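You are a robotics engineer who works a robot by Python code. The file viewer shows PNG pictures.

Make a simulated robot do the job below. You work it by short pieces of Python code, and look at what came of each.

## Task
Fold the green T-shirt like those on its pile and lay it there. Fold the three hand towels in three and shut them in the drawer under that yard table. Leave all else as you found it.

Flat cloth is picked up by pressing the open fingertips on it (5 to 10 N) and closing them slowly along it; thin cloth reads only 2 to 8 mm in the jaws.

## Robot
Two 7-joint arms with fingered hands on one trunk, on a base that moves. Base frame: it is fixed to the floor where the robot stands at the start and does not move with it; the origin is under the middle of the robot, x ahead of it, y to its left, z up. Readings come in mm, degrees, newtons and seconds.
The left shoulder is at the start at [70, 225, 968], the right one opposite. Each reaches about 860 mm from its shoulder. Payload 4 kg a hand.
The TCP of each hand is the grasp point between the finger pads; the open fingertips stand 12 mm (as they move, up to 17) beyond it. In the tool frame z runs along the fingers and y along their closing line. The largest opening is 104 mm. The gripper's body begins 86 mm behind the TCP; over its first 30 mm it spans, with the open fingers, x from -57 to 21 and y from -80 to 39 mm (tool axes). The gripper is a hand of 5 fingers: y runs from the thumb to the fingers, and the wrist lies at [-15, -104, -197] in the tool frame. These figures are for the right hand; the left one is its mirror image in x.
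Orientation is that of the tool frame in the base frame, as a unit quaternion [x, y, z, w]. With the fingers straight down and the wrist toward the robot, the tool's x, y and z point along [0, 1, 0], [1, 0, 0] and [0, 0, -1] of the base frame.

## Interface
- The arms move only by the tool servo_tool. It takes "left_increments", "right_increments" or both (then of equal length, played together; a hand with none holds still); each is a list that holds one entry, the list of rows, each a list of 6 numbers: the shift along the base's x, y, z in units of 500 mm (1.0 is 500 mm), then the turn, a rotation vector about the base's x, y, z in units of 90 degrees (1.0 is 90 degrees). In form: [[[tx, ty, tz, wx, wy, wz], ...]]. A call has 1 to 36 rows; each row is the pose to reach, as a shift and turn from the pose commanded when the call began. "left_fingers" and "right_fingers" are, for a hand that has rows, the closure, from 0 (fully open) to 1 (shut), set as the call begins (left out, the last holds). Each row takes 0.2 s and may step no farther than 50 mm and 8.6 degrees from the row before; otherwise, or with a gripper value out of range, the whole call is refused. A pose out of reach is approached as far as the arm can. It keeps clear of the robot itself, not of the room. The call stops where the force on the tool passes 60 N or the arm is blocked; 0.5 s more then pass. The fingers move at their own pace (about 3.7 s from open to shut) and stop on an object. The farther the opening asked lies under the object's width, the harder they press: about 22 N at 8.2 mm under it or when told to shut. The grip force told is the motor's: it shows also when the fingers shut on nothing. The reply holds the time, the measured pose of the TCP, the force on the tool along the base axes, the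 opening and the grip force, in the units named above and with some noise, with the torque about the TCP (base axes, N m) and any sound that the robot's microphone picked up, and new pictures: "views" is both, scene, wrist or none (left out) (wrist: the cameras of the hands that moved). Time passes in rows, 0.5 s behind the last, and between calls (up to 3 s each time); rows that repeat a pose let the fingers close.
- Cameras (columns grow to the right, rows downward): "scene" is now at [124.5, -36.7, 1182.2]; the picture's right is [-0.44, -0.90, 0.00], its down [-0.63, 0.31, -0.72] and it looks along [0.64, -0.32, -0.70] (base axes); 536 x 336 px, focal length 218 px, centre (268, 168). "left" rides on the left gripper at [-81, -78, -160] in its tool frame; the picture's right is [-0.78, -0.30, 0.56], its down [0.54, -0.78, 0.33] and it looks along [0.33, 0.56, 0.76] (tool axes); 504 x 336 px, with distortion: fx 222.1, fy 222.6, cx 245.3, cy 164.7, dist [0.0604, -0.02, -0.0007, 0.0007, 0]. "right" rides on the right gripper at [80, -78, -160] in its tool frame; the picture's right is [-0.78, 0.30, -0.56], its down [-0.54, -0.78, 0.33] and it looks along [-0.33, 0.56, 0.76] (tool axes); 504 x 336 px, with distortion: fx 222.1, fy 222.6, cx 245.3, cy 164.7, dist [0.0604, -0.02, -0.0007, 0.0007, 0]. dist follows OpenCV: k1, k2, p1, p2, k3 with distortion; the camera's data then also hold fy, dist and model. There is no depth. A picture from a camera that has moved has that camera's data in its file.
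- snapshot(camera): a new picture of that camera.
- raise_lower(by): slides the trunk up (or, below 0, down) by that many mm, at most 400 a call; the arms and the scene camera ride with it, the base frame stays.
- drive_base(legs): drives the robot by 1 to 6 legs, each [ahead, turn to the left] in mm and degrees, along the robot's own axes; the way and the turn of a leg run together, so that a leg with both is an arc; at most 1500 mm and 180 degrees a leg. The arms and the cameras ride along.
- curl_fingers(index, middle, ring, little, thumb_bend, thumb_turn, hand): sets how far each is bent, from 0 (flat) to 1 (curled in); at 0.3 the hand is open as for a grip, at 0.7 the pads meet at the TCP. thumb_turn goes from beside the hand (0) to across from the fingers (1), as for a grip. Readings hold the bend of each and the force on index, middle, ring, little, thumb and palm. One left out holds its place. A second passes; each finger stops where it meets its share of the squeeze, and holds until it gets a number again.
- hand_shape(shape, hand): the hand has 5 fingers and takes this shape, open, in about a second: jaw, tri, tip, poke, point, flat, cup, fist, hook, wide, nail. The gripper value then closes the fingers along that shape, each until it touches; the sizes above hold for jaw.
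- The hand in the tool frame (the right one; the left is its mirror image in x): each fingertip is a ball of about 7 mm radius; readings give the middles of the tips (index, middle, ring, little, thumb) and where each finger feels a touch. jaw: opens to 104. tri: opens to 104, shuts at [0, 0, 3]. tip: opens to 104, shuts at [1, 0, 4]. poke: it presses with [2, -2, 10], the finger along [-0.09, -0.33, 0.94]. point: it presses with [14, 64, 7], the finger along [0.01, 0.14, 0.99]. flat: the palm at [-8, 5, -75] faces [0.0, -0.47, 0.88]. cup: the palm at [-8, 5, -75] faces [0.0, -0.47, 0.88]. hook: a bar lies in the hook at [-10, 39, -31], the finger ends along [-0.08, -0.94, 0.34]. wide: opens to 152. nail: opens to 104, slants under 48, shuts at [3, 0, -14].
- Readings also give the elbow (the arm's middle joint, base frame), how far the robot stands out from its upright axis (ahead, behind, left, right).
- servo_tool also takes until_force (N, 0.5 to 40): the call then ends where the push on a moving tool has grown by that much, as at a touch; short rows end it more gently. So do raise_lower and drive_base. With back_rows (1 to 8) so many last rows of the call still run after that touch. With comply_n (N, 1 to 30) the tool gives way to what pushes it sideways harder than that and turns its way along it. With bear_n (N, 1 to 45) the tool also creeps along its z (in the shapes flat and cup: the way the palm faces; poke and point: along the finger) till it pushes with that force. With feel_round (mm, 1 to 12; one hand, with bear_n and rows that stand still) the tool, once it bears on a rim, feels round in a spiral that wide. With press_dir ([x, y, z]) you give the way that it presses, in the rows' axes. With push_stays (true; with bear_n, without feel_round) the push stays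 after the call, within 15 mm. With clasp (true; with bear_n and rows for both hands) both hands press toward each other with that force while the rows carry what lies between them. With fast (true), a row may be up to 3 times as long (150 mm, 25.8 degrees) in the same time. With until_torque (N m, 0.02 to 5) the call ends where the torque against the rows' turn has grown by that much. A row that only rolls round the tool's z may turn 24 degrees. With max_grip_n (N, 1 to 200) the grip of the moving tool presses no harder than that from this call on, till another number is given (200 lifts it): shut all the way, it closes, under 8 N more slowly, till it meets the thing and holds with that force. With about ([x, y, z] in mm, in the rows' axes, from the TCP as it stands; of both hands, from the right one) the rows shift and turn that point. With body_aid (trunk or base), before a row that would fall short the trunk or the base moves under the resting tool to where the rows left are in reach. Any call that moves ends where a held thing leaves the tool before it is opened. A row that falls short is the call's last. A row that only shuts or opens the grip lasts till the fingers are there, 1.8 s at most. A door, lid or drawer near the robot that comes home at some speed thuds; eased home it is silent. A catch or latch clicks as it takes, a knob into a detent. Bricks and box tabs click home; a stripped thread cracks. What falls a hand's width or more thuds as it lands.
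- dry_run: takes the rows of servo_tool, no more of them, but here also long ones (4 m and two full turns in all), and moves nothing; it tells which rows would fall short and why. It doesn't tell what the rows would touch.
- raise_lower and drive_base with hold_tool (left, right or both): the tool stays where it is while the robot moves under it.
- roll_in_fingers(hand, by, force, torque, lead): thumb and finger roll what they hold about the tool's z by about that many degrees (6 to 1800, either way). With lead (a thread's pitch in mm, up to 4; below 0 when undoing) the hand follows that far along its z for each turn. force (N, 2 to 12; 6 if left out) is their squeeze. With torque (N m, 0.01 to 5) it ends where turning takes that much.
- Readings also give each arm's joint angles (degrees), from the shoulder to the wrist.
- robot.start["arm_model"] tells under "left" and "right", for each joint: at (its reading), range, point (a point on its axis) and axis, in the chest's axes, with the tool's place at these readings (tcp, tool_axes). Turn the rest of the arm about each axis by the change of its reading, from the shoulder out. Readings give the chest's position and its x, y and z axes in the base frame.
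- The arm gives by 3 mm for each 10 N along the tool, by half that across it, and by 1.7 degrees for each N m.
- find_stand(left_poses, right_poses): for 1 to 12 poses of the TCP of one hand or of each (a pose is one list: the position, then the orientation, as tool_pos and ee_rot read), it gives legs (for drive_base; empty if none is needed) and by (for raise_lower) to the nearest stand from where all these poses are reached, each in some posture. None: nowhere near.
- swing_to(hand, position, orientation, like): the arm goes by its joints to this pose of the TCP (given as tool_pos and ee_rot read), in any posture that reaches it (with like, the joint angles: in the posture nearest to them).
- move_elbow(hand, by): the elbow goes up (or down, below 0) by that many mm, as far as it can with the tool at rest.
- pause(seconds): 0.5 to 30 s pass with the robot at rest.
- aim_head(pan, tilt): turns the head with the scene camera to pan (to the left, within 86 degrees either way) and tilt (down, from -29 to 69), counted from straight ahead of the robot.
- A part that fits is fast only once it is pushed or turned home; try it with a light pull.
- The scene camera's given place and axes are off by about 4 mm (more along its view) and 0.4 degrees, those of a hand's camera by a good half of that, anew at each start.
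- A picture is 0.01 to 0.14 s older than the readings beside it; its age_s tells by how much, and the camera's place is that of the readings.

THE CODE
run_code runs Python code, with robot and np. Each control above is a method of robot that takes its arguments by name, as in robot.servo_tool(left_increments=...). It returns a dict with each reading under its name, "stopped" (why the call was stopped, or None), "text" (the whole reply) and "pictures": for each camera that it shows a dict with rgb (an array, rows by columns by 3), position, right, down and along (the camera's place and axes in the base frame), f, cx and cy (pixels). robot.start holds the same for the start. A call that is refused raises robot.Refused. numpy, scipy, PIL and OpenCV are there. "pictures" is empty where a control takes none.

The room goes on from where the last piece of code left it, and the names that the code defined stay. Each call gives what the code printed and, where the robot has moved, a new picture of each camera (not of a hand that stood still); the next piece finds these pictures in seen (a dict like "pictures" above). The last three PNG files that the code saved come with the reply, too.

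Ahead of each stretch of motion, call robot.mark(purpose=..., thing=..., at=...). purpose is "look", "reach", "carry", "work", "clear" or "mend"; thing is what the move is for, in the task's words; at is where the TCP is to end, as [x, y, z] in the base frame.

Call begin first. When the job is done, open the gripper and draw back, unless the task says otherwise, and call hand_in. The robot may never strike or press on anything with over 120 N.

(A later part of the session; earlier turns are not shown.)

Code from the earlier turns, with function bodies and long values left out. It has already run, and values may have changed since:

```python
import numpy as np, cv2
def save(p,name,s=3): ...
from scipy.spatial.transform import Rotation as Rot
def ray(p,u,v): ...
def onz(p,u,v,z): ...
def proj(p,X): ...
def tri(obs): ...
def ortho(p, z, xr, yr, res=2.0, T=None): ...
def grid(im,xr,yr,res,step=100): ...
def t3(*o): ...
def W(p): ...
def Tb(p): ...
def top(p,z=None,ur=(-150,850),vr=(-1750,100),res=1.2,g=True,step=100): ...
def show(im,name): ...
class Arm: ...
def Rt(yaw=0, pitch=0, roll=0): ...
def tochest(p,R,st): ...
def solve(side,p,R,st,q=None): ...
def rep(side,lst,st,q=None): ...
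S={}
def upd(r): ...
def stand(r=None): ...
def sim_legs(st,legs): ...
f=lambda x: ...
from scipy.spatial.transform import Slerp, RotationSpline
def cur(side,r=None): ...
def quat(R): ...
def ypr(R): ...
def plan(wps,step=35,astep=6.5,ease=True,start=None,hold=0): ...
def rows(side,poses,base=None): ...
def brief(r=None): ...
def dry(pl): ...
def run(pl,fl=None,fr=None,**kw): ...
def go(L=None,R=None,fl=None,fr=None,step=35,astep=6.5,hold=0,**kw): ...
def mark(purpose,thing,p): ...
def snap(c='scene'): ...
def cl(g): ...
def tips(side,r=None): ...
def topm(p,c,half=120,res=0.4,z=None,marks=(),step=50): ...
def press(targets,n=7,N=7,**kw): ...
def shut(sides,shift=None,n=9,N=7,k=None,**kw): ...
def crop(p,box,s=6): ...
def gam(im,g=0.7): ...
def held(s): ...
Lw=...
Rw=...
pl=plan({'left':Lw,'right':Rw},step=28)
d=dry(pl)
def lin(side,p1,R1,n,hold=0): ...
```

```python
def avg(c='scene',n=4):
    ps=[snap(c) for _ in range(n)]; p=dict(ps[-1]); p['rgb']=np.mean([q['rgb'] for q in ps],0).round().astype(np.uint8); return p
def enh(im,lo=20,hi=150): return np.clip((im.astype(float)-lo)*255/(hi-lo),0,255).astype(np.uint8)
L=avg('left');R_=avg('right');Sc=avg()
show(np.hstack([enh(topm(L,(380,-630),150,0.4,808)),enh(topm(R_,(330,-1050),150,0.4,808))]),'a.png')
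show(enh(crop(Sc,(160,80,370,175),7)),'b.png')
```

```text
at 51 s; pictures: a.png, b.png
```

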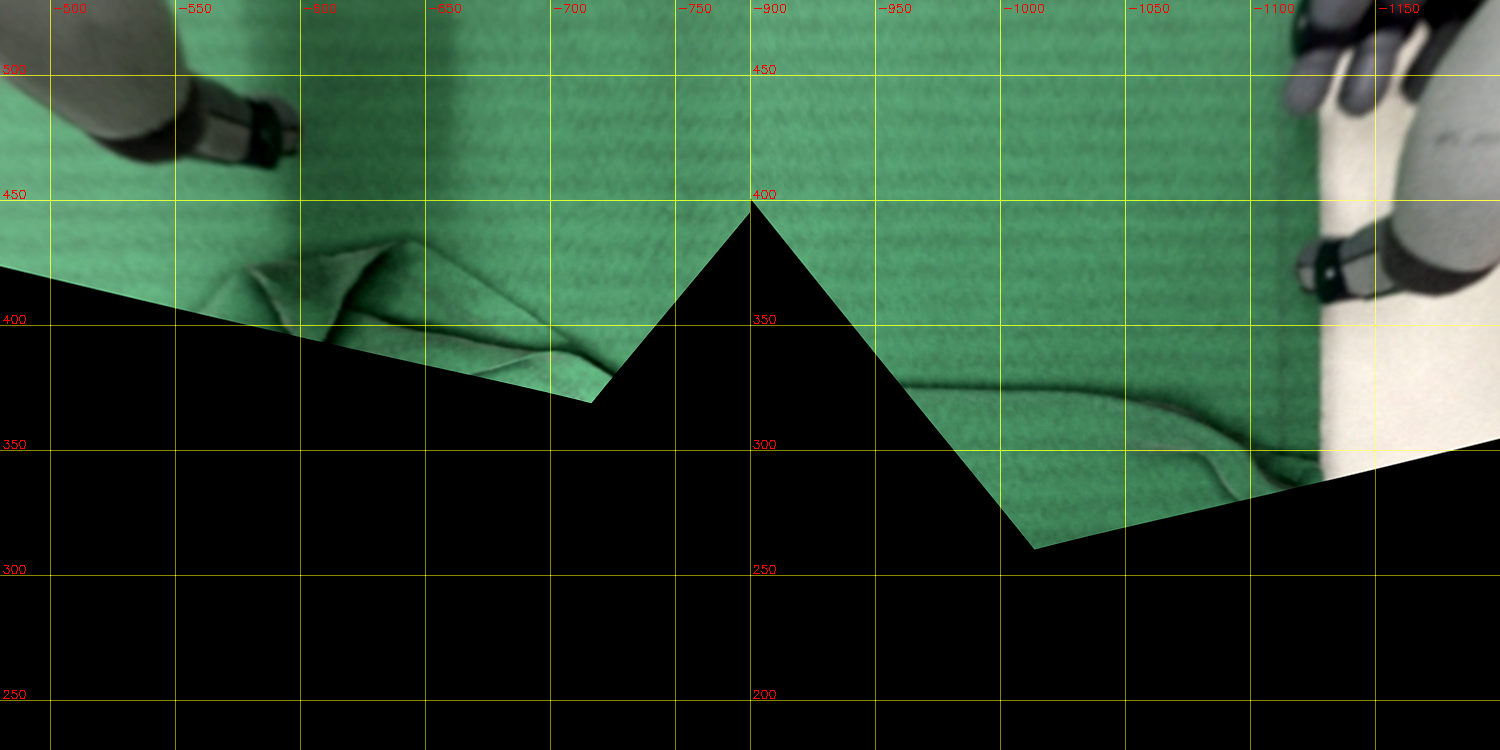

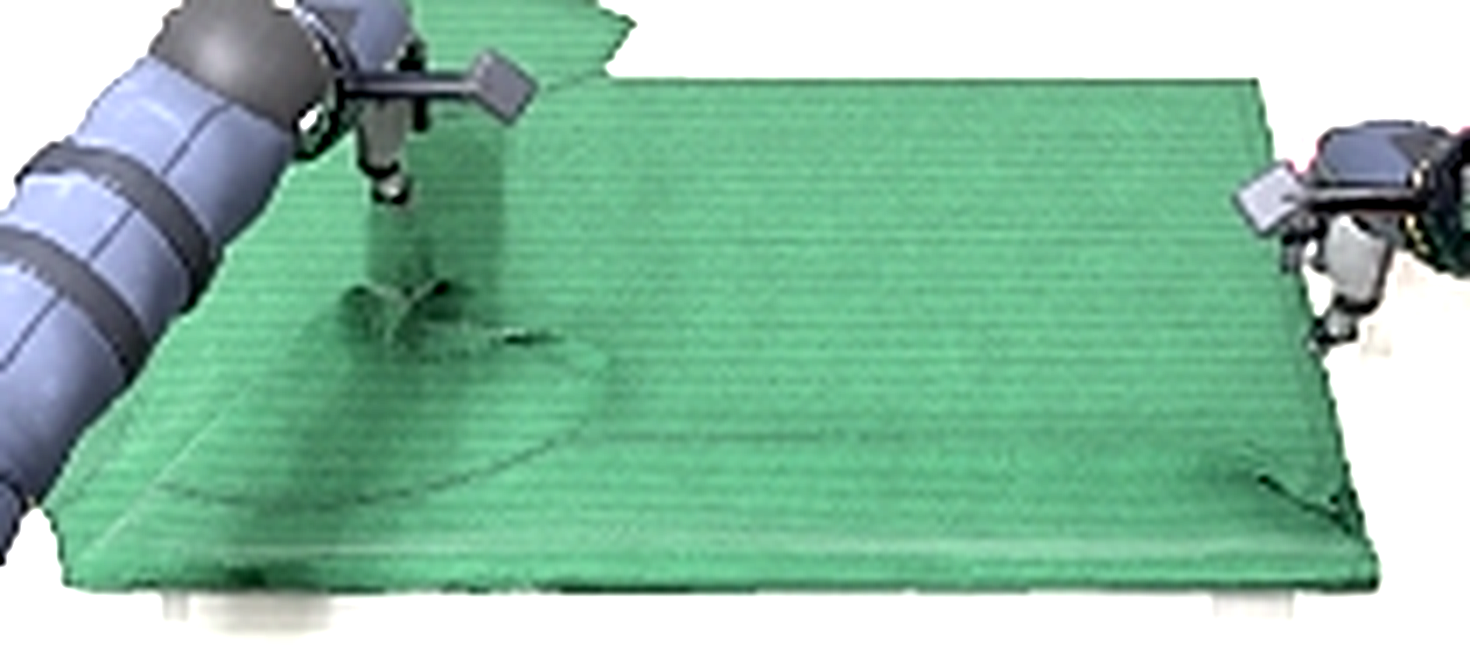

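```python
mark("reach","green T-shirt",(258,-515,816))
r=go(L=[((300,-530,865),Rt()),((258,-515,824),Rt())],R=[((285,-1097,858),Rt()),((258,-1092,824),Rt())],fl=cl(14),fr=cl(14))
r=press({'left':((258,-515,816),Rt()),'right':((258,-1092,816),Rt())},n=6,N=7); brief()
if min(S['left_contact_force'][2],S['right_contact_force'][2])>4.5:
    mark("work","green T-shirt",(160,-515,816))
    pl={s:lin(s,cur(s)[0]+[-100,0,0],Rt(),6) for s in ('left','right')}
    r=run(pl,bear_n=7); brief()
show(top(snap()),'b.png')
```

```text
l [ 258. -516.  816.] [ 0.1 -0.2 -0. ] F [1.5 0.9 5.4] gap 17.1 grip 7.8 ff [0.0, 0.0, 0.1, 0.0, 0.0, 0.0] q [ 18  46 -36  96  27 -54  36]
r [  259. -1092.   816.] [-0.   0.   0.4] F [ 2.4 -0.1  5.9] gap 16.8 grip 9.2 ff [0.0, 0.0, 0.1, 0.0, 0.1, 0.0] q [ 17  41 -33  98  22 -59  37]
t 55.5 stand [-2.8080e+02 -8.2800e+02  5.0000e-01  1.2688e+03] []
l [ 158. -516.  815.] [0.1 0.2 0. ] F [ 1.3 -0.6  7.7] gap 8.4 grip 0.7 ff [0.0, 0.0, 0.0, 0.1, 0.0, 0.0] q [  0  56 -31 114  19 -53  48]
r [  160. -1092.   816.] [ 0.1  0.4 -0.2] F [ 2.8 -0.1  6.9] gap 11.7 grip 0.3 ff [0.0, 0.1, 0.0, 0.0, 0.1, 0.1] q [ -1  49 -29 116  14 -59  46]
t 57.7 stand [-2.8080e+02 -8.2800e+02  5.0000e-01  1.2688e+03] []
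at 58 s; pictures: scene, right, left, b.png
```

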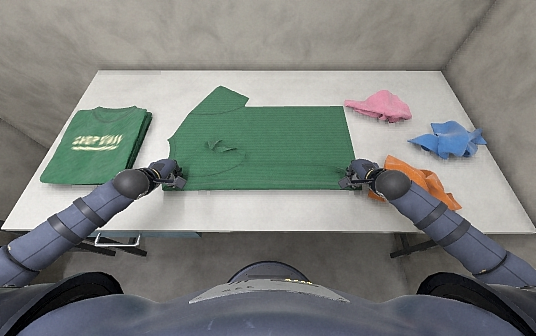

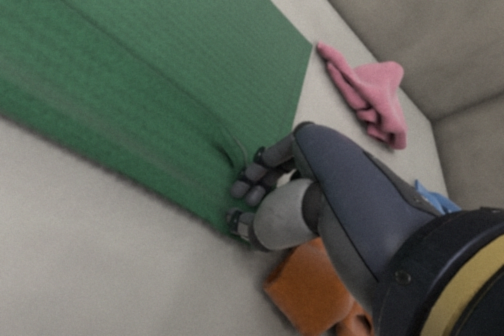

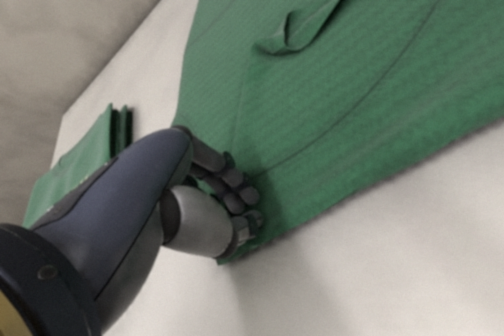

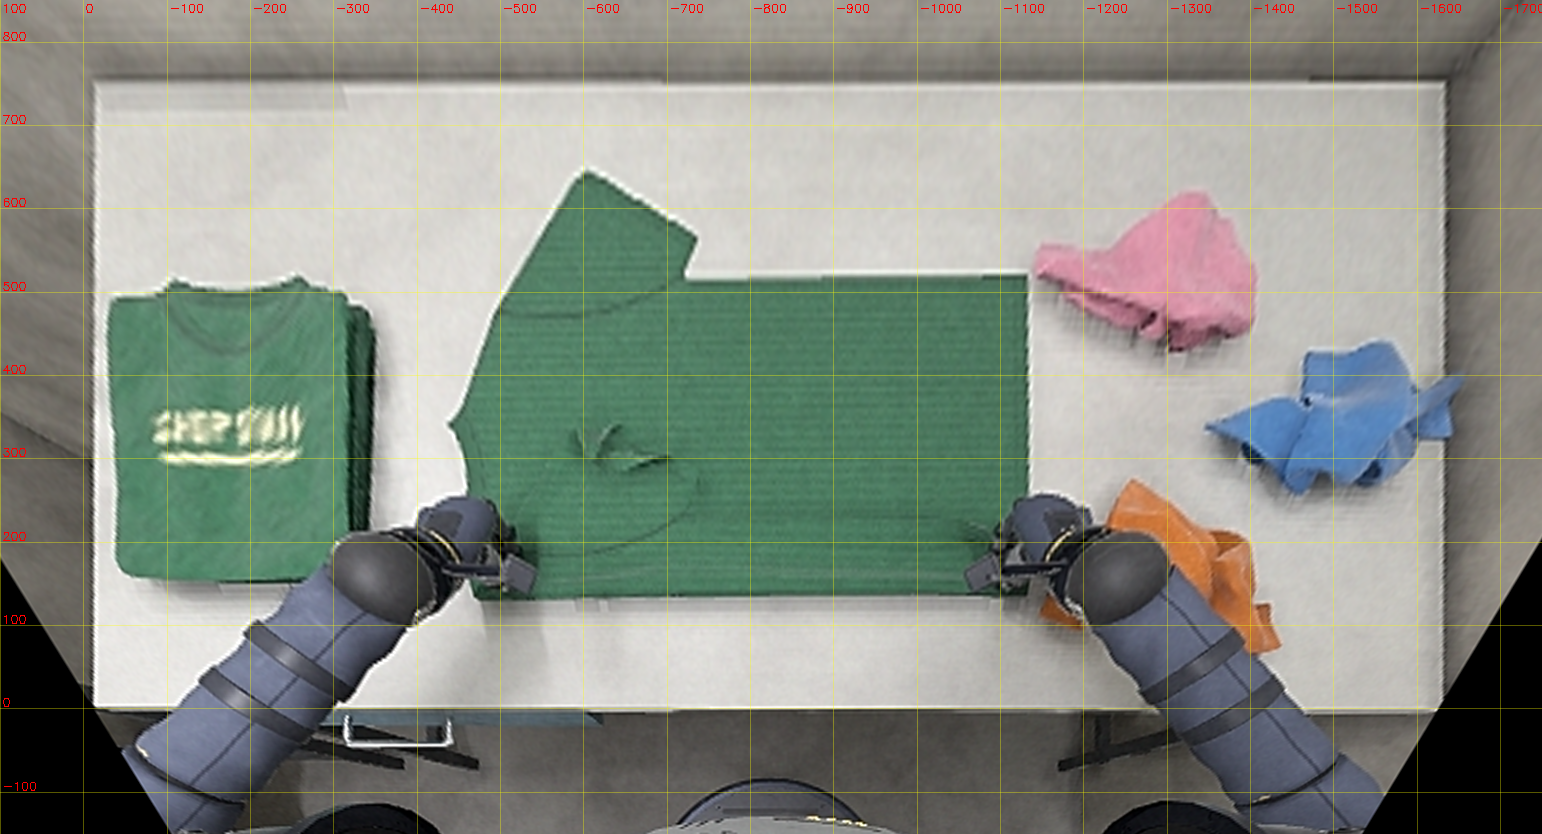

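```python
mark("work","green T-shirt",(58,-515,816))
pl={'left':lin('left',cur('left')[0]+[-100,0,0],Rt(),6),'right':lin('right',cur('right')[0]+[-105,0,0],Rt(),6)}
r=run(pl,bear_n=7); brief()
Sc=snap(); show(top(Sc),'b.png')
```

```text
l [  58. -516.  815.] [-0.5 -0.   0. ] F [2.8 0.5 7.3] gap 8.4 grip 0.3 ff [0.1, 0.0, 0.0, 0.0, 0.1, 0.1] q [-24  64 -23 127   5 -49  62]
r [   54. -1092.   816.] [-0.3 -0.1 -0.2] F [ 2.7 -0.2  6.6] gap 12.0 grip 0.2 ff [0.0, 0.0, 0.0, 0.0, 0.0, 0.0] q [-24  55 -23 130   2 -57  57]
t 59.5 stand [-2.8080e+02 -8.2800e+02  5.0000e-01  1.2688e+03] []
at 60 s; pictures: scene, right, left, b.png
```

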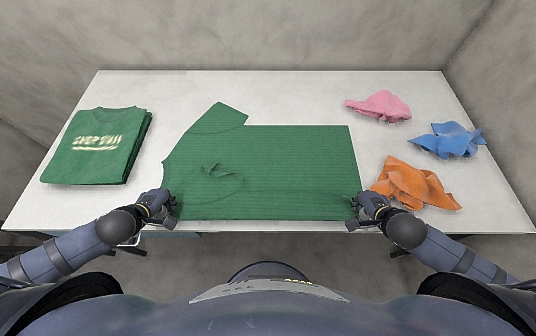

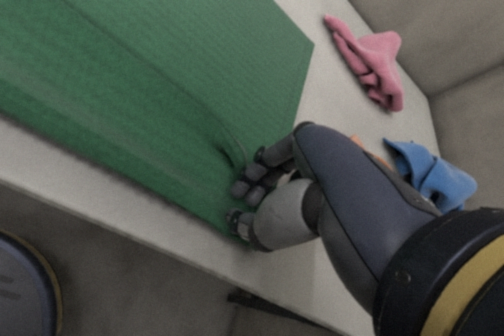

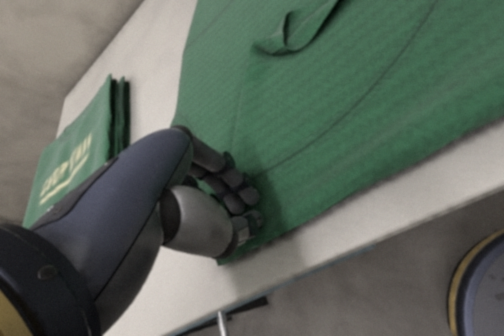

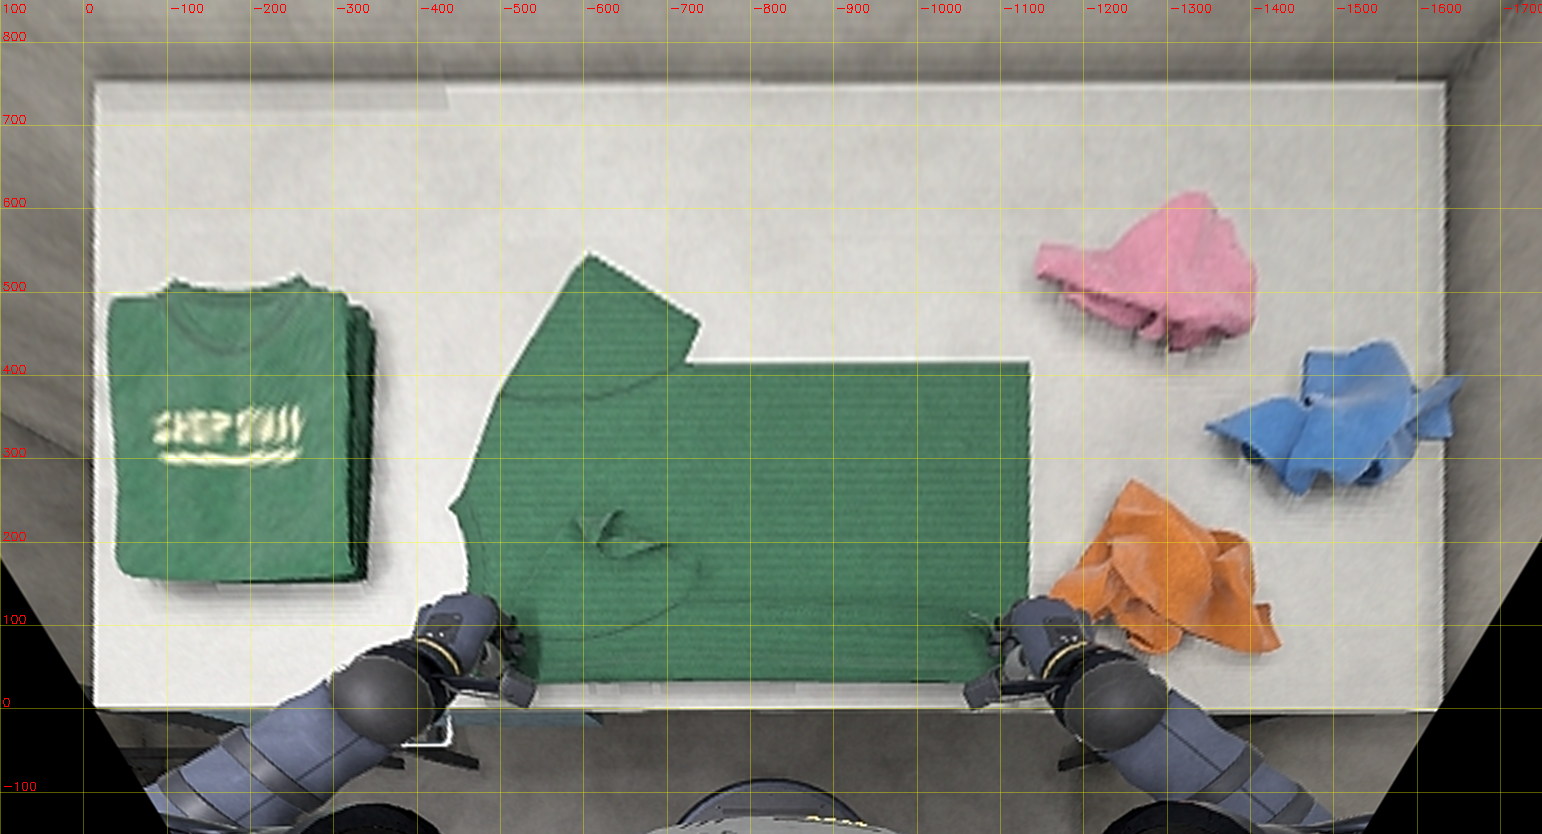

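```python
st=list(stand()); st[3]=1140
q=rep('left',[('grasp',(505,-609,814),Rt()),('top',(319,-609,950),Rt(0,15)),('end',(150,-609,825),Rt(0,25)),('comb',(85,-609,822),Rt(0,0))],st)
q=rep('right',[('grasp',(386,-1112,814),Rt()),('end',(272,-1112,825),Rt(0,30)),('comb',(200,-1112,822),Rt(0,0))],st)
mark("reach","green T-shirt",(505,-609,814))
pl=plan({'left':[((66,-518,850),Rt()),((250,-560,930),Rt()),((504,-609,955),Rt())],'right':[((60,-1092,850),Rt()),((200,-1100,925),Rt()),((386,-1112,955),Rt())]})
d=dry(pl)
if 'every row' in d['text']:
    r=run(pl,fl=cl(31),fr=cl(31))
    r=upd(robot.raise_lower(by=-128)); brief()
    L=snap('left');R_=snap('right')
    show(np.hstack([topm(p,cur(s)[0],z=803,marks=tips(s)) for s,p in (('left',L),('right',R_))]),'a.png')
```

```text
l grasp        err    0   0 q [ 66  10 -39  32  32 -54  12] elbow [ 376  270 -117] reach 626
  l top          err    0   0 q [ 53  47 -49 114  31 -78  51] elbow [ 266  458 -129] reach 380
  l end          err    0   0 q [  6  59 -45 140 -16 -67  74] elbow [ 101  502 -178] reach 258
  l comb         err   16   2 q [ 23  65 -51 143  21 -82  70] elbow [ 141  517 -138] reach 239
  r grasp        err    0   0 q [ 44  35 -35  81  35 -69  24] elbow [ 272 -406 -189] reach 512
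  r end          err    0   0 q [  3  48 -21 119  -1 -46  53] elbow [  99 -467 -223] reach 359
  r comb         err    0   0 q [ 24  64 -38 124  36 -70  51] elbow [ 149 -516 -135] reach 335
17 rows: every row is in reach
left fingertips at the last pose, as now bent (base frame): [[985.0, -658.0, 949.0], [988.0, -641.0, 948.0], [988.0, -625.0, 951.0], [993.0, -609.0, 964.0], [966.0, -649.0, 950.0]]
right fingertips at the last pose, as now bent (base frame): [[766.0, -1114.0, 948.0], [764.0, -1131.0, 948.0], [754.0, -1146.0, 951.0], [754.0, -1161.0, 963.0], [742.0, -1115.0, 949.0]]
l [ 504. -608.  826.] [0.4 0.2 0. ] F [ 0.7 -1.1  3. ] gap 31.2 grip 0.2 ff [0.0, 0.0, 0.0, 0.0, 0.1, 0.1] q [ 66  11 -39  34  31 -56  14]
r [  385. -1113.   825.] [ 0.1 -0.4  0.3] F [1.1 0.  1.1] gap 30.6 grip 0.1 ff [0.0, 0.0, 0.0, 0.0, 0.1, 0.1] q [ 44  34 -32  81  35 -71  22]
t 65.5 stand [-2.8080e+02 -8.2800e+02  5.0000e-01  1.1413e+03] []
at 66 s; pictures: scene, right, left, a.png
```

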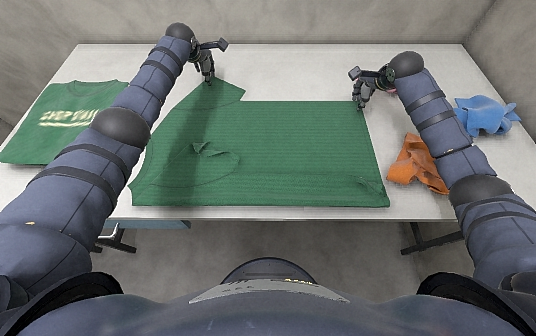

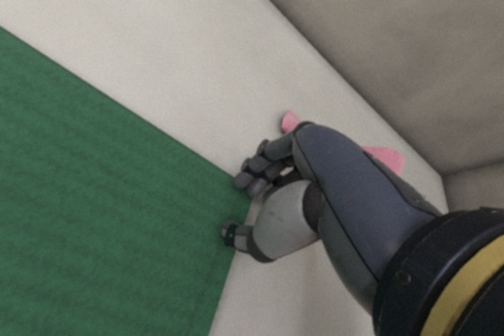

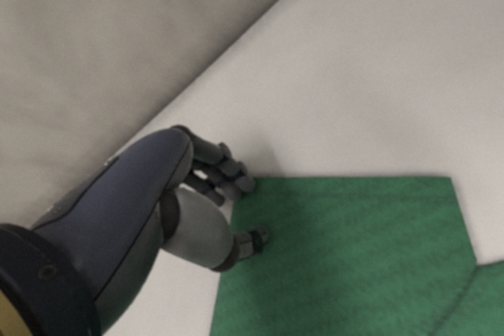

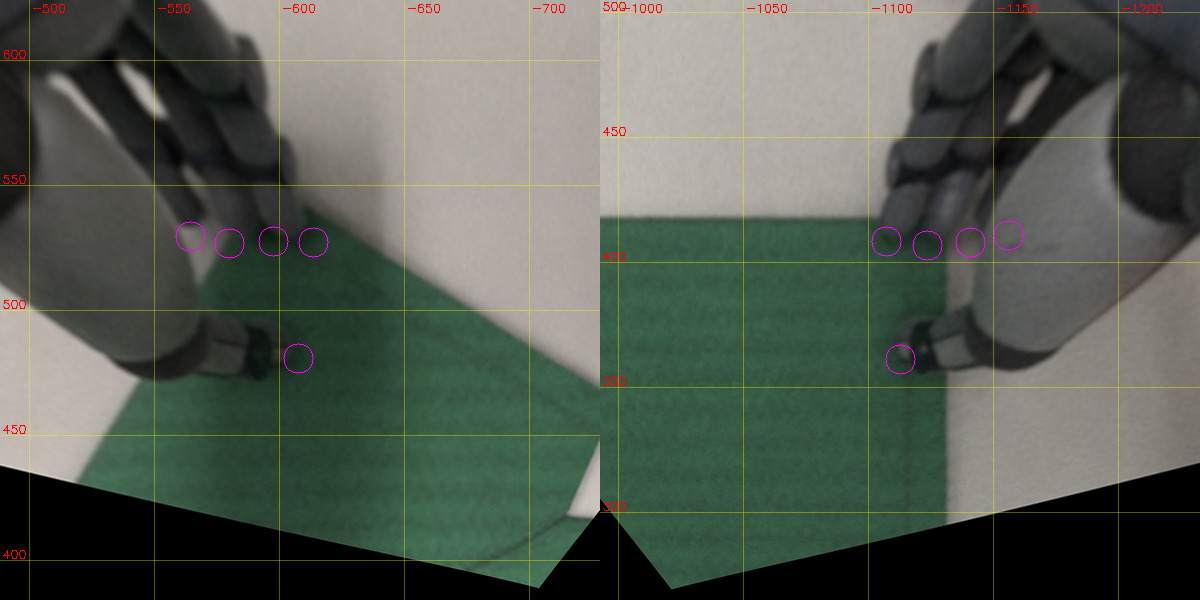

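```python
def Fz(s): return S[s+'_contact_force'][2]
def press2(targets,N=7,n=6):
    pl={}
    for s,(p,R) in targets.items():
        p=np.array(p,float); p0=cur(s)[0]
        pl[s]=[(np.r_[p[:2],(p0[2]+p[2])/2],R)]+[(p,R)]*(n-1)
    r=run(pl,bear_n=N)
    for _ in range(3):
        low=[s for s in targets if Fz(s)<N-2.2]
        if not low: break
        r=run({s:[cur(s)]*4 for s in low},bear_n=N)
    return r
mark("reach","green T-shirt",(508,-607,814))
r=press2({'left':((508,-607,813.5),Rt()),'right':((390,-1110,813.5),Rt())}); brief()
r=shut(['left','right'],{'left':(-14,0,0),'right':(-14,0,0)},n=8,k=5); brief(); print(held('left'),held('right'))
L=snap('left');R_=snap('right')
show(gam(np.hstack([crop(L,(190,150,320,290)),crop(R_,(160,130,290,270))])),'a.png')
```

```text
l [ 507. -607.  813.] [-0.2 -0.1 -0.1] F [ 1.1 -0.6  4.9] gap 31.5 grip 0.1 ff [0.0, 0.1, 0.1, 0.1, 0.0, 0.1] q [ 67   9 -39  28  32 -53  10]
r [  390. -1109.   813.] [ 0.1  0.1 -0.1] F [ 0.7 -0.5  6.9] gap 32.4 grip 0.1 ff [0.0, 0.1, 0.0, 0.0, 0.1, 0.0] q [ 43  33 -32  79  33 -69  21]
t 67.5 stand [-2.8080e+02 -8.2800e+02  5.0000e-01  1.1413e+03] []
l [ 494. -608.  813.] [-0.2 -0.1 -0.1] F [-0.1 -0.9  8.3] gap 0.0 grip 22.5 ff [0.1, 0.1, 0.0, 0.0, 0.0, 0.1] q [ 63  12 -39  38  31 -57  14]
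r [  376. -1109.   814.] [ 0.2  0.3 -0.1] F [1.1 1.6 6.5] gap 0.0 grip 21.7 ff [0.0, 0.0, 0.0, 0.0, 0.1, 0.0] q [ 41  35 -32  83  33 -70  23]
t 69.5 stand [-2.8080e+02 -8.2800e+02  5.0000e-01  1.1413e+03] []
{'thumb': [1.0, -8.8, 3.6], 'index': [-5.5, 2.2, 3.7], 'middle': [14.0, -0.6, 3.0], 'gap': 0.0} {'thumb': [-1.1, -9.6, 2.8], 'index': [5.7, 5.9, 4.5], 'middle': [-11.8, 5.3, 4.8], 'gap': 0.0}
at 70 s; pictures: scene, right, left, a.png
```

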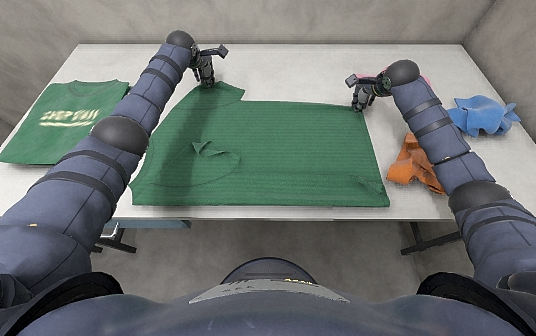

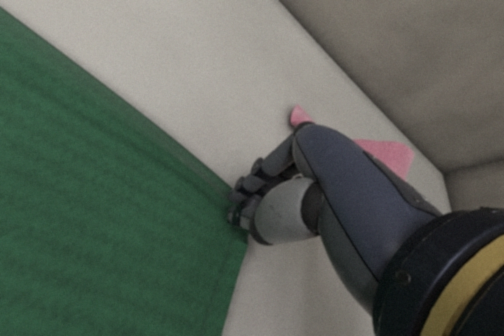

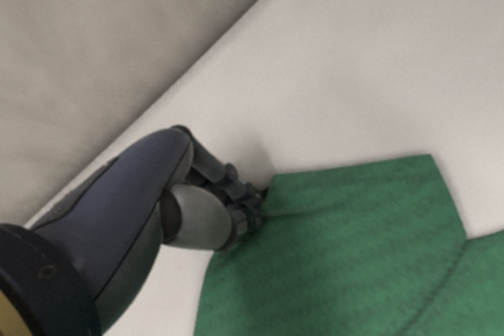

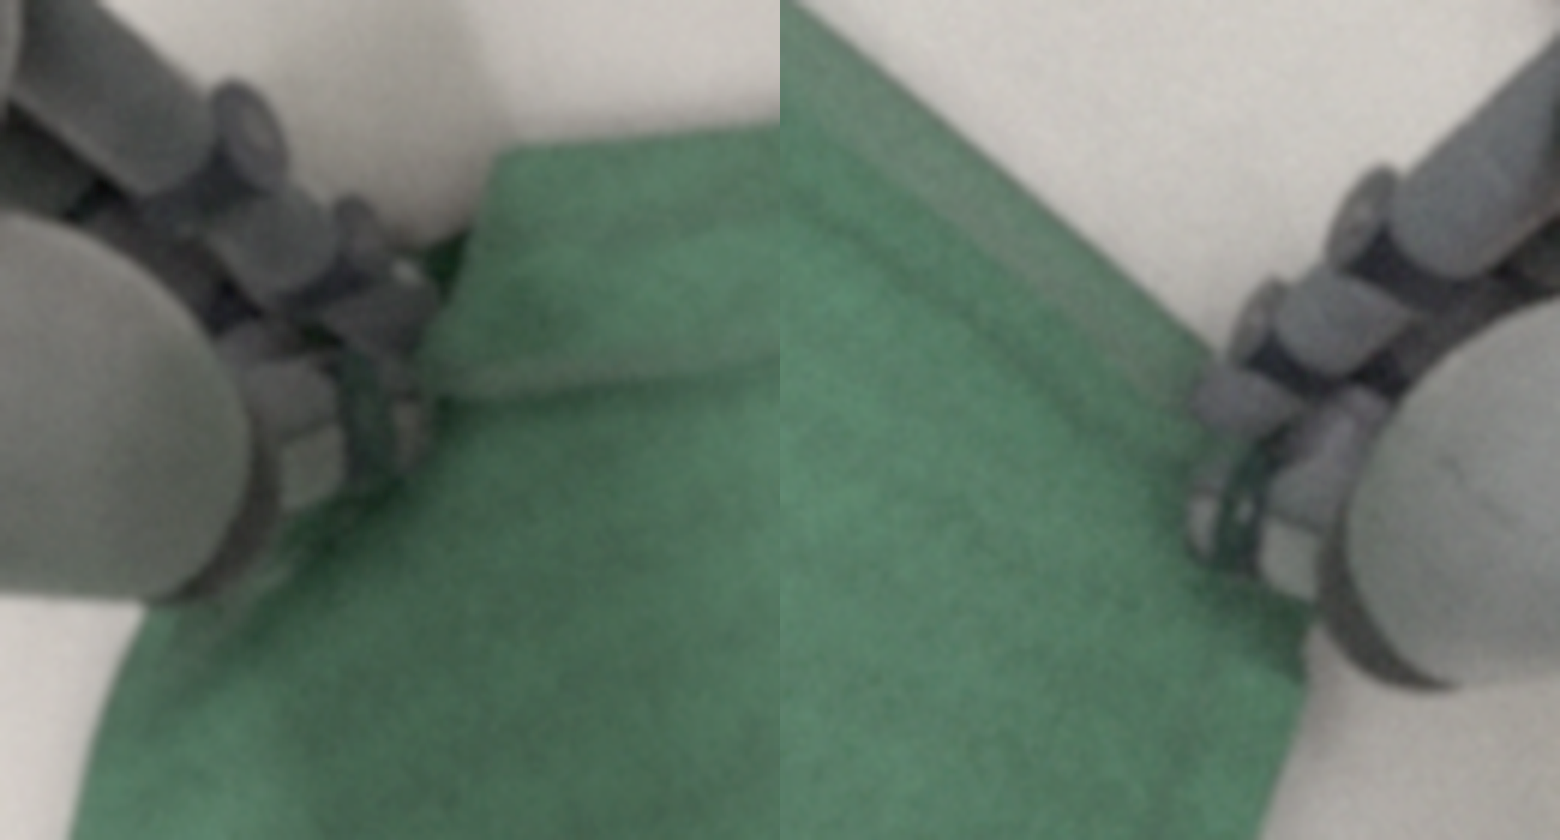

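```python
mark("work","green T-shirt",(146,-608,828))
Lw=[((470,-608,865),Rt()),((400,-608,930),Rt(0,5)),((319,-608,958),Rt(0,10)),((228,-608,915),Rt(0,16)),((146,-608,830),Rt(0,22))]
Rw=[((372,-1110,836),Rt()),((350,-1111,860),Rt(0,8)),((319,-1112,872),Rt(0,18)),((287,-1112,855),Rt(0,30)),((260,-1112,826),Rt(0,40))]
pl=plan({'left':Lw,'right':Rw},step=28); d=dry(pl)
if 'every row' in d['text']:
    r=run(pl); brief(); print(held('left'),held('right')); show(top(snap()),'b.png')
```

```text
19 rows: every row is in reach
left fingertips at the last pose, as now bent (base frame): [[631.0, -580.0, 823.0], [631.0, -559.0, 822.0], [634.0, -545.0, 825.0], [633.0, -530.0, 837.0], [621.0, -571.0, 818.0]]
right fingertips at the last pose, as now bent (base frame): [[640.0, -1088.0, 822.0], [635.0, -1104.0, 822.0], [625.0, -1118.0, 821.0], [616.0, -1131.0, 832.0], [627.0, -1091.0, 814.0]]
l [ 145. -607.  825.] [ 0.3 21.8 -0.2] F [0.5 0.  2.4] gap 0.0 grip 22.0 ff [0.0, 0.1, 0.0, 0.1, 0.1, 0.0] q [ -3  52 -32 141  -9 -68  62]
r [  260. -1113.   823.] [-0.4 39.5  0.4] F [0.  1.8 1.9] gap 0.0 grip 22.2 ff [0.1, 0.0, 0.1, 0.0, 0.1, 0.1] q [ -9  39 -10 119 -14 -33  51]
t 74.0 stand [-2.8080e+02 -8.2800e+02  5.0000e-01  1.1399e+03] []
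{'thumb': [0.4, -7.5, 3.8], 'index': [-6.7, 3.9, 4.9], 'middle': [12.9, 0.2, 2.5], 'gap': 0.0} {'thumb': [-0.9, -9.1, 3.7], 'index': [4.9, 6.6, 4.7], 'middle': [-12.3, 4.8, 5.1], 'gap': 0.0}
at 74 s; pictures: scene, right, left, b.png
```

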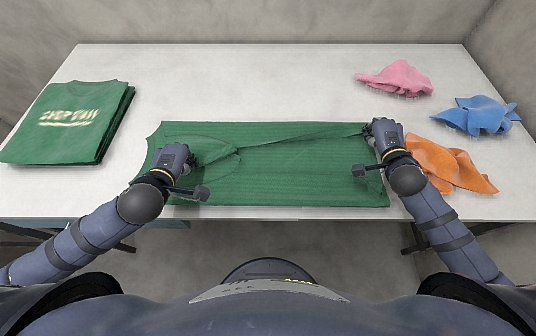

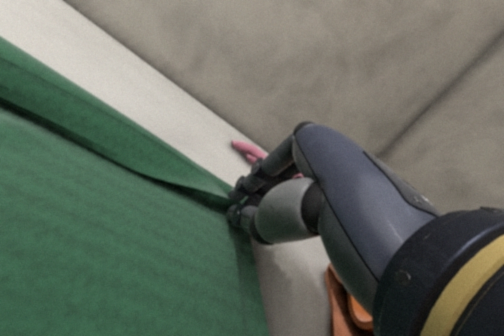

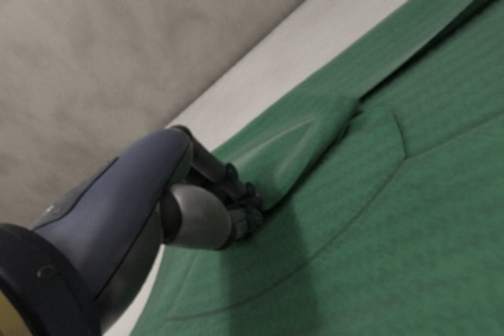

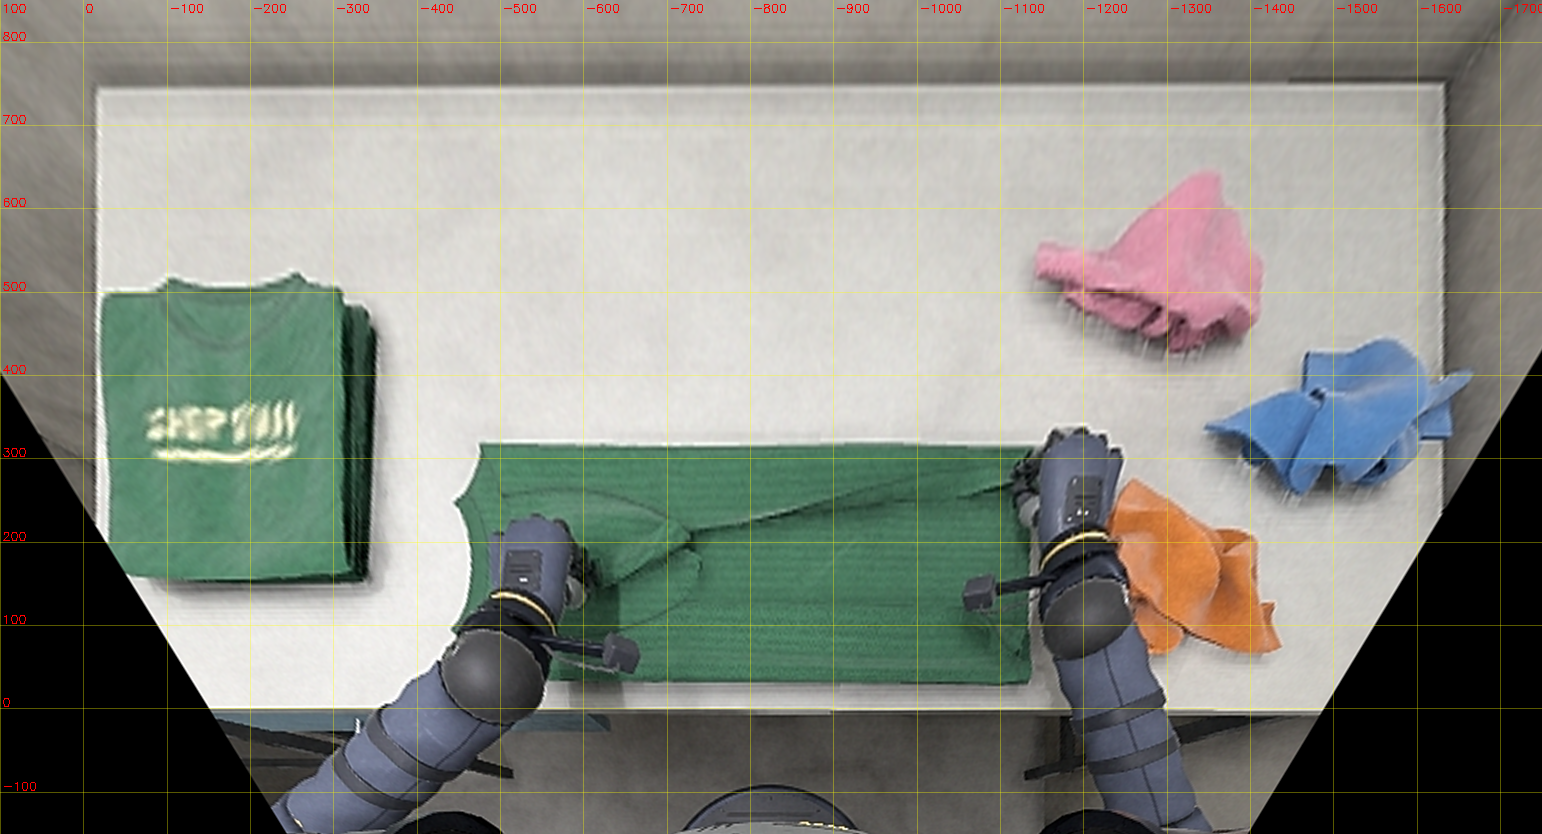

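```python
mark("work","green T-shirt",(85,-640,860))
Lw=[((132,-612,828),Rt(-5,8)),((112,-624,827),Rt(-15,-5)),((80,-642,827),Rt(-22,-12)),((78,-650,865),Rt(-25,-16))]
Rw=[((250,-1111,823),Rt(0,15)),((230,-1110,820),Rt(0,-3)),((185,-1110,820),Rt(0,-6)),((175,-1110,865),Rt(0,-6))]
pl=plan({'left':Lw,'right':Rw},step=16,astep=7); d=dry(pl)
if 'every row' in d['text']:
    r=run(pl,fl=cl(30),fr=cl(30)); brief(); Sc=avg(); show(top(Sc,807),'b.png'); show(enh(crop(Sc,(120,100,400,220),5)),'a.png')
```

```text
14 rows: every row is in reach
left fingertips at the last pose, as now bent (base frame): [[550.0, -607.0, 859.0], [560.0, -589.0, 862.0], [570.0, -578.0, 865.0], [582.0, -569.0, 876.0], [546.0, -595.0, 864.0]]
right fingertips at the last pose, as now bent (base frame): [[556.0, -1066.0, 859.0], [551.0, -1083.0, 859.0], [542.0, -1097.0, 865.0], [542.0, -1112.0, 876.0], [541.0, -1069.0, 862.0]]
l [  78. -650.  865.] [-25.2 -15.7  -0.1] F [1.1 0.9 2.9] gap 29.4 grip 0.1 ff [0.1, 0.0, 0.0, 0.0, 0.1, 0.0] q [  30   47  -37  139   51 -101   38]
r [  175. -1110.   865.] [-0.1 -5.8 -0.3] F [ 0.4 -0.   0.9] gap 30.0 grip 0.1 ff [0.1, 0.0, 0.0, 0.0, 0.1, 0.1] q [ 20  57 -20 128  44 -88  42]
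t 77.6 stand [-2.8080e+02 -8.2800e+02  5.0000e-01  1.1408e+03] []
at 78 s; pictures: scene, right, left, b.png, a.png
```

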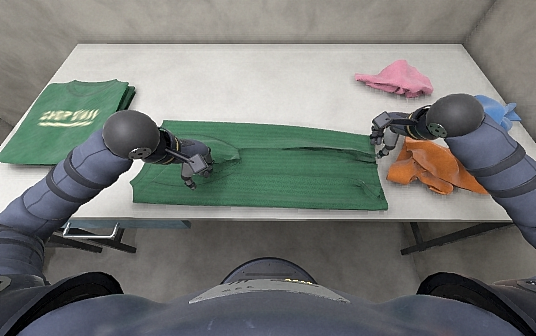

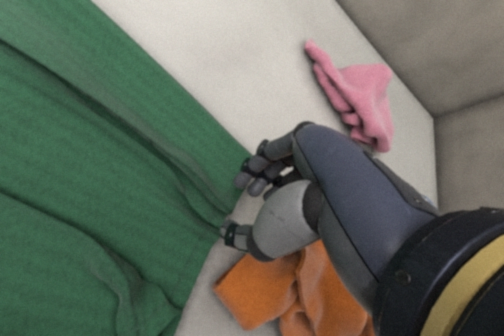

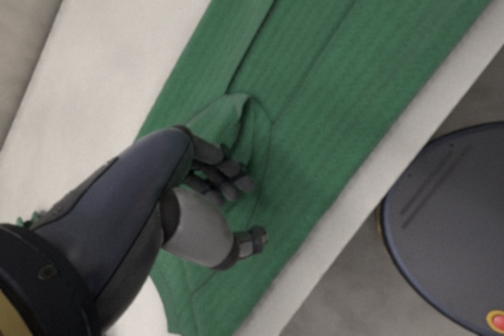

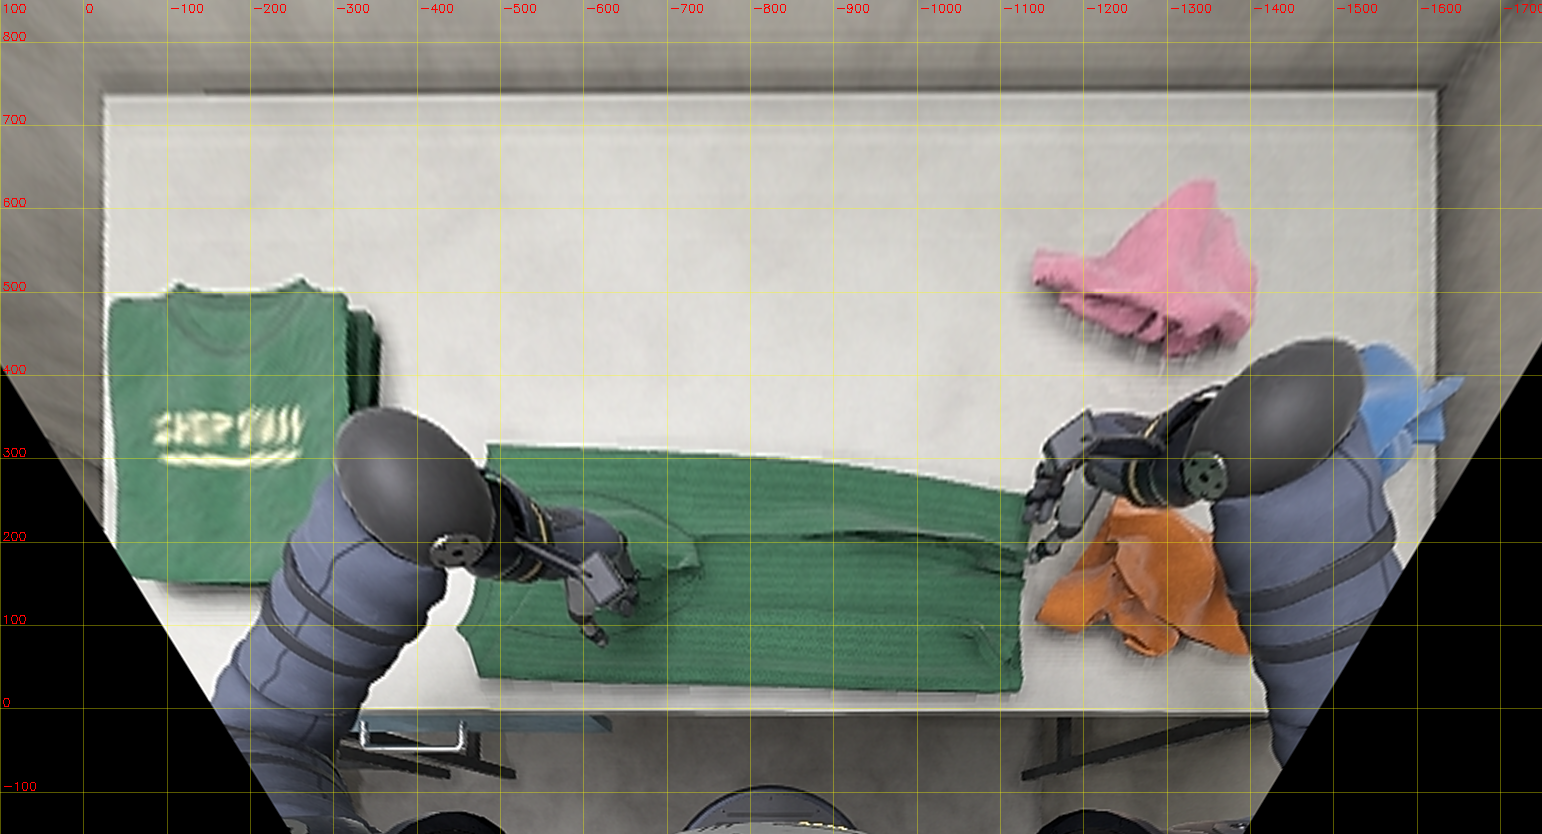

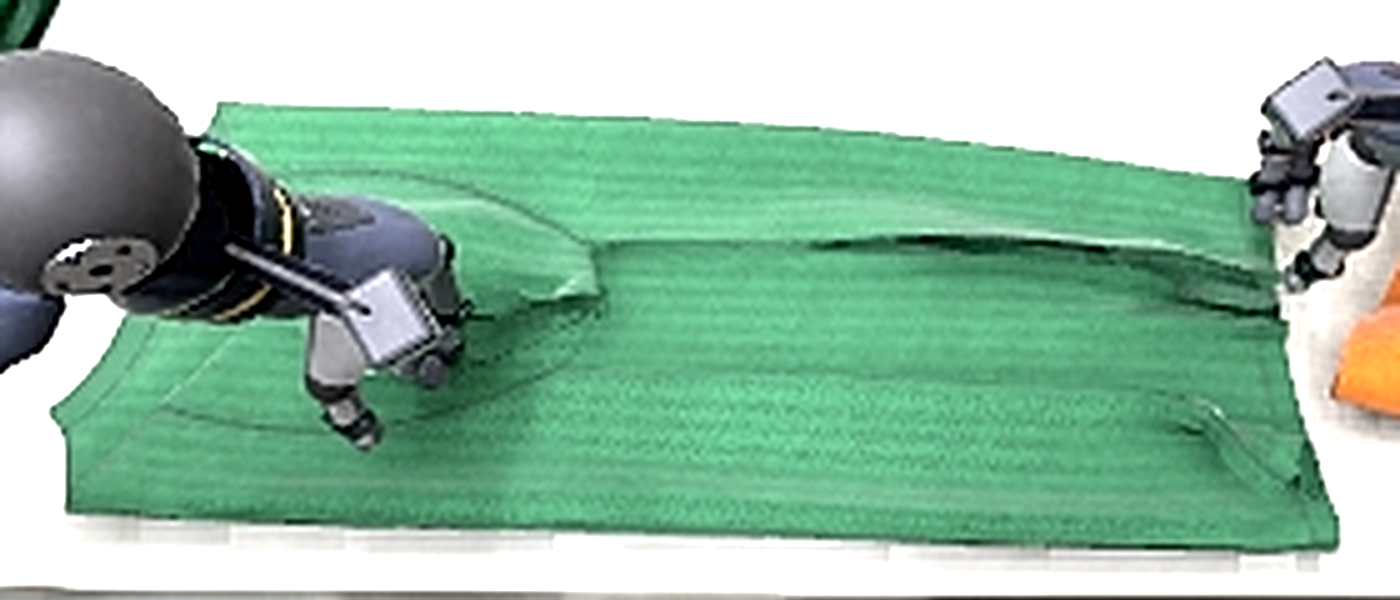

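```python
R_=avg('right')
show(np.hstack([enh(topm(R_,(160,-1030),170,0.45,807)),enh(topm(Sc,(160,-1030),170,0.45,807))]),'a.png')
st=list(stand())
for z in (1140,1200):
  st[3]=z; st[2]=0.5; print(st)
  ql=rep('left',[('g',(42,-1098,816),Rt(-90)),('up',(42,-1000,930),Rt(-90)),('apex',(45,-795,1080),Rt(-90,10))],st)
  qr=rep('right',[('g',(235,-1098,816),Rt(90)),('up',(275,-1000,930),Rt(90)),('apex',(280,-795,1080),Rt(90,-10))],st)
  st[2]=30
  rep('left',[('apex',(45,-795,1080),Rt(-90,10)),('end',(55,-515,840),Rt(-90,30))],st,ql)
  rep('right',[('apex',(280,-795,1080),Rt(90,-10)),('end',(290,-515,840),Rt(90,-30))],st,qr)
```

```text
[np.float64(-280.7520750007608), np.float64(-828.0153394610314), 0.5, 1140]
  l g            err    0   0 q [ 62 -11 -88  87  58 -59   7] elbow [ 354  141 -147] reach 491
  l up           err    0   0 q [ 79   4 -83 110  72 -64  15] elbow [394 231 -63] reach 398
  l apex         err    0   0 q [ 81  44 -54 131 107 -69  -1] elbow [318 442 -26] reach 301
  r g            err    0   0 q [ 47  53 -48  85 100 -79 -70] elbow [ 233 -479 -134] reach 499
  r up           err    0   0 q [ 70  44 -61  84 104 -81 -53] elbow [ 309 -440  -76] reach 501
  r apex         err    0   0 q [ 99  12 -76  66 106 -85 -32] elbow [ 392 -272   55] reach 559
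  l apex         err    0   0 q [ 85   8 -63 107 109 -72 -21] elbow [398 255 -21] reach 413
  l end          err    0   0 q [ 47  36 -52  79 122 -90 -88] elbow [ 280  405 -180] reach 518
  r apex         err    0   0 q [100  59 -76  99 107 -85 -17] elbow [ 254 -497   37] reach 448
  r end          err    0   0 q [ 80 -11 -75  18  75 -80 -32] elbow [ 387 -143  -48] reach 638
[np.float64(-280.7520750007608), np.float64(-828.0153394610314), 0.5, 1200]
  l g            err    0   0 q [ 53 -11 -88  82  52 -57   0] elbow [ 325  142 -194] reach 510
  l up           err    0   0 q [ 67   5 -84 109  63 -65  11] elbow [ 376  233 -126] reach 405
  l apex         err    0   0 q [ 73  47 -59 135  99 -65  -5] elbow [302 453 -59] reach 283
  r g            err    0   0 q [ 40  48 -44  80  94 -77 -75] elbow [ 229 -461 -168] reach 517
  r up           err    0   0 q [ 61  42 -58  83  98 -78 -57] elbow [ 300 -433 -113] reach 506
  r apex         err    0   0 q [ 91  13 -75  70 100 -82 -32] elbow [ 396 -281   13] reach 545
  l apex         err    0   0 q [ 78  10 -68 110 103 -69 -23] elbow [393 265 -60] reach 401
  l end          err    0   0 q [ 44  33 -54  72 119 -89 -96] elbow [ 276  390 -198] reach 542
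  r apex         err    0   0 q [ 88  61 -71 103 101 -81 -17] elbow [ 249 -503    0] reach 431
  r end          err    6   1 q [ 76 -15 -75   9  74 -73 -37] elbow [ 376 -123  -72] reach 641
at 78 s; pictures: a.png
```

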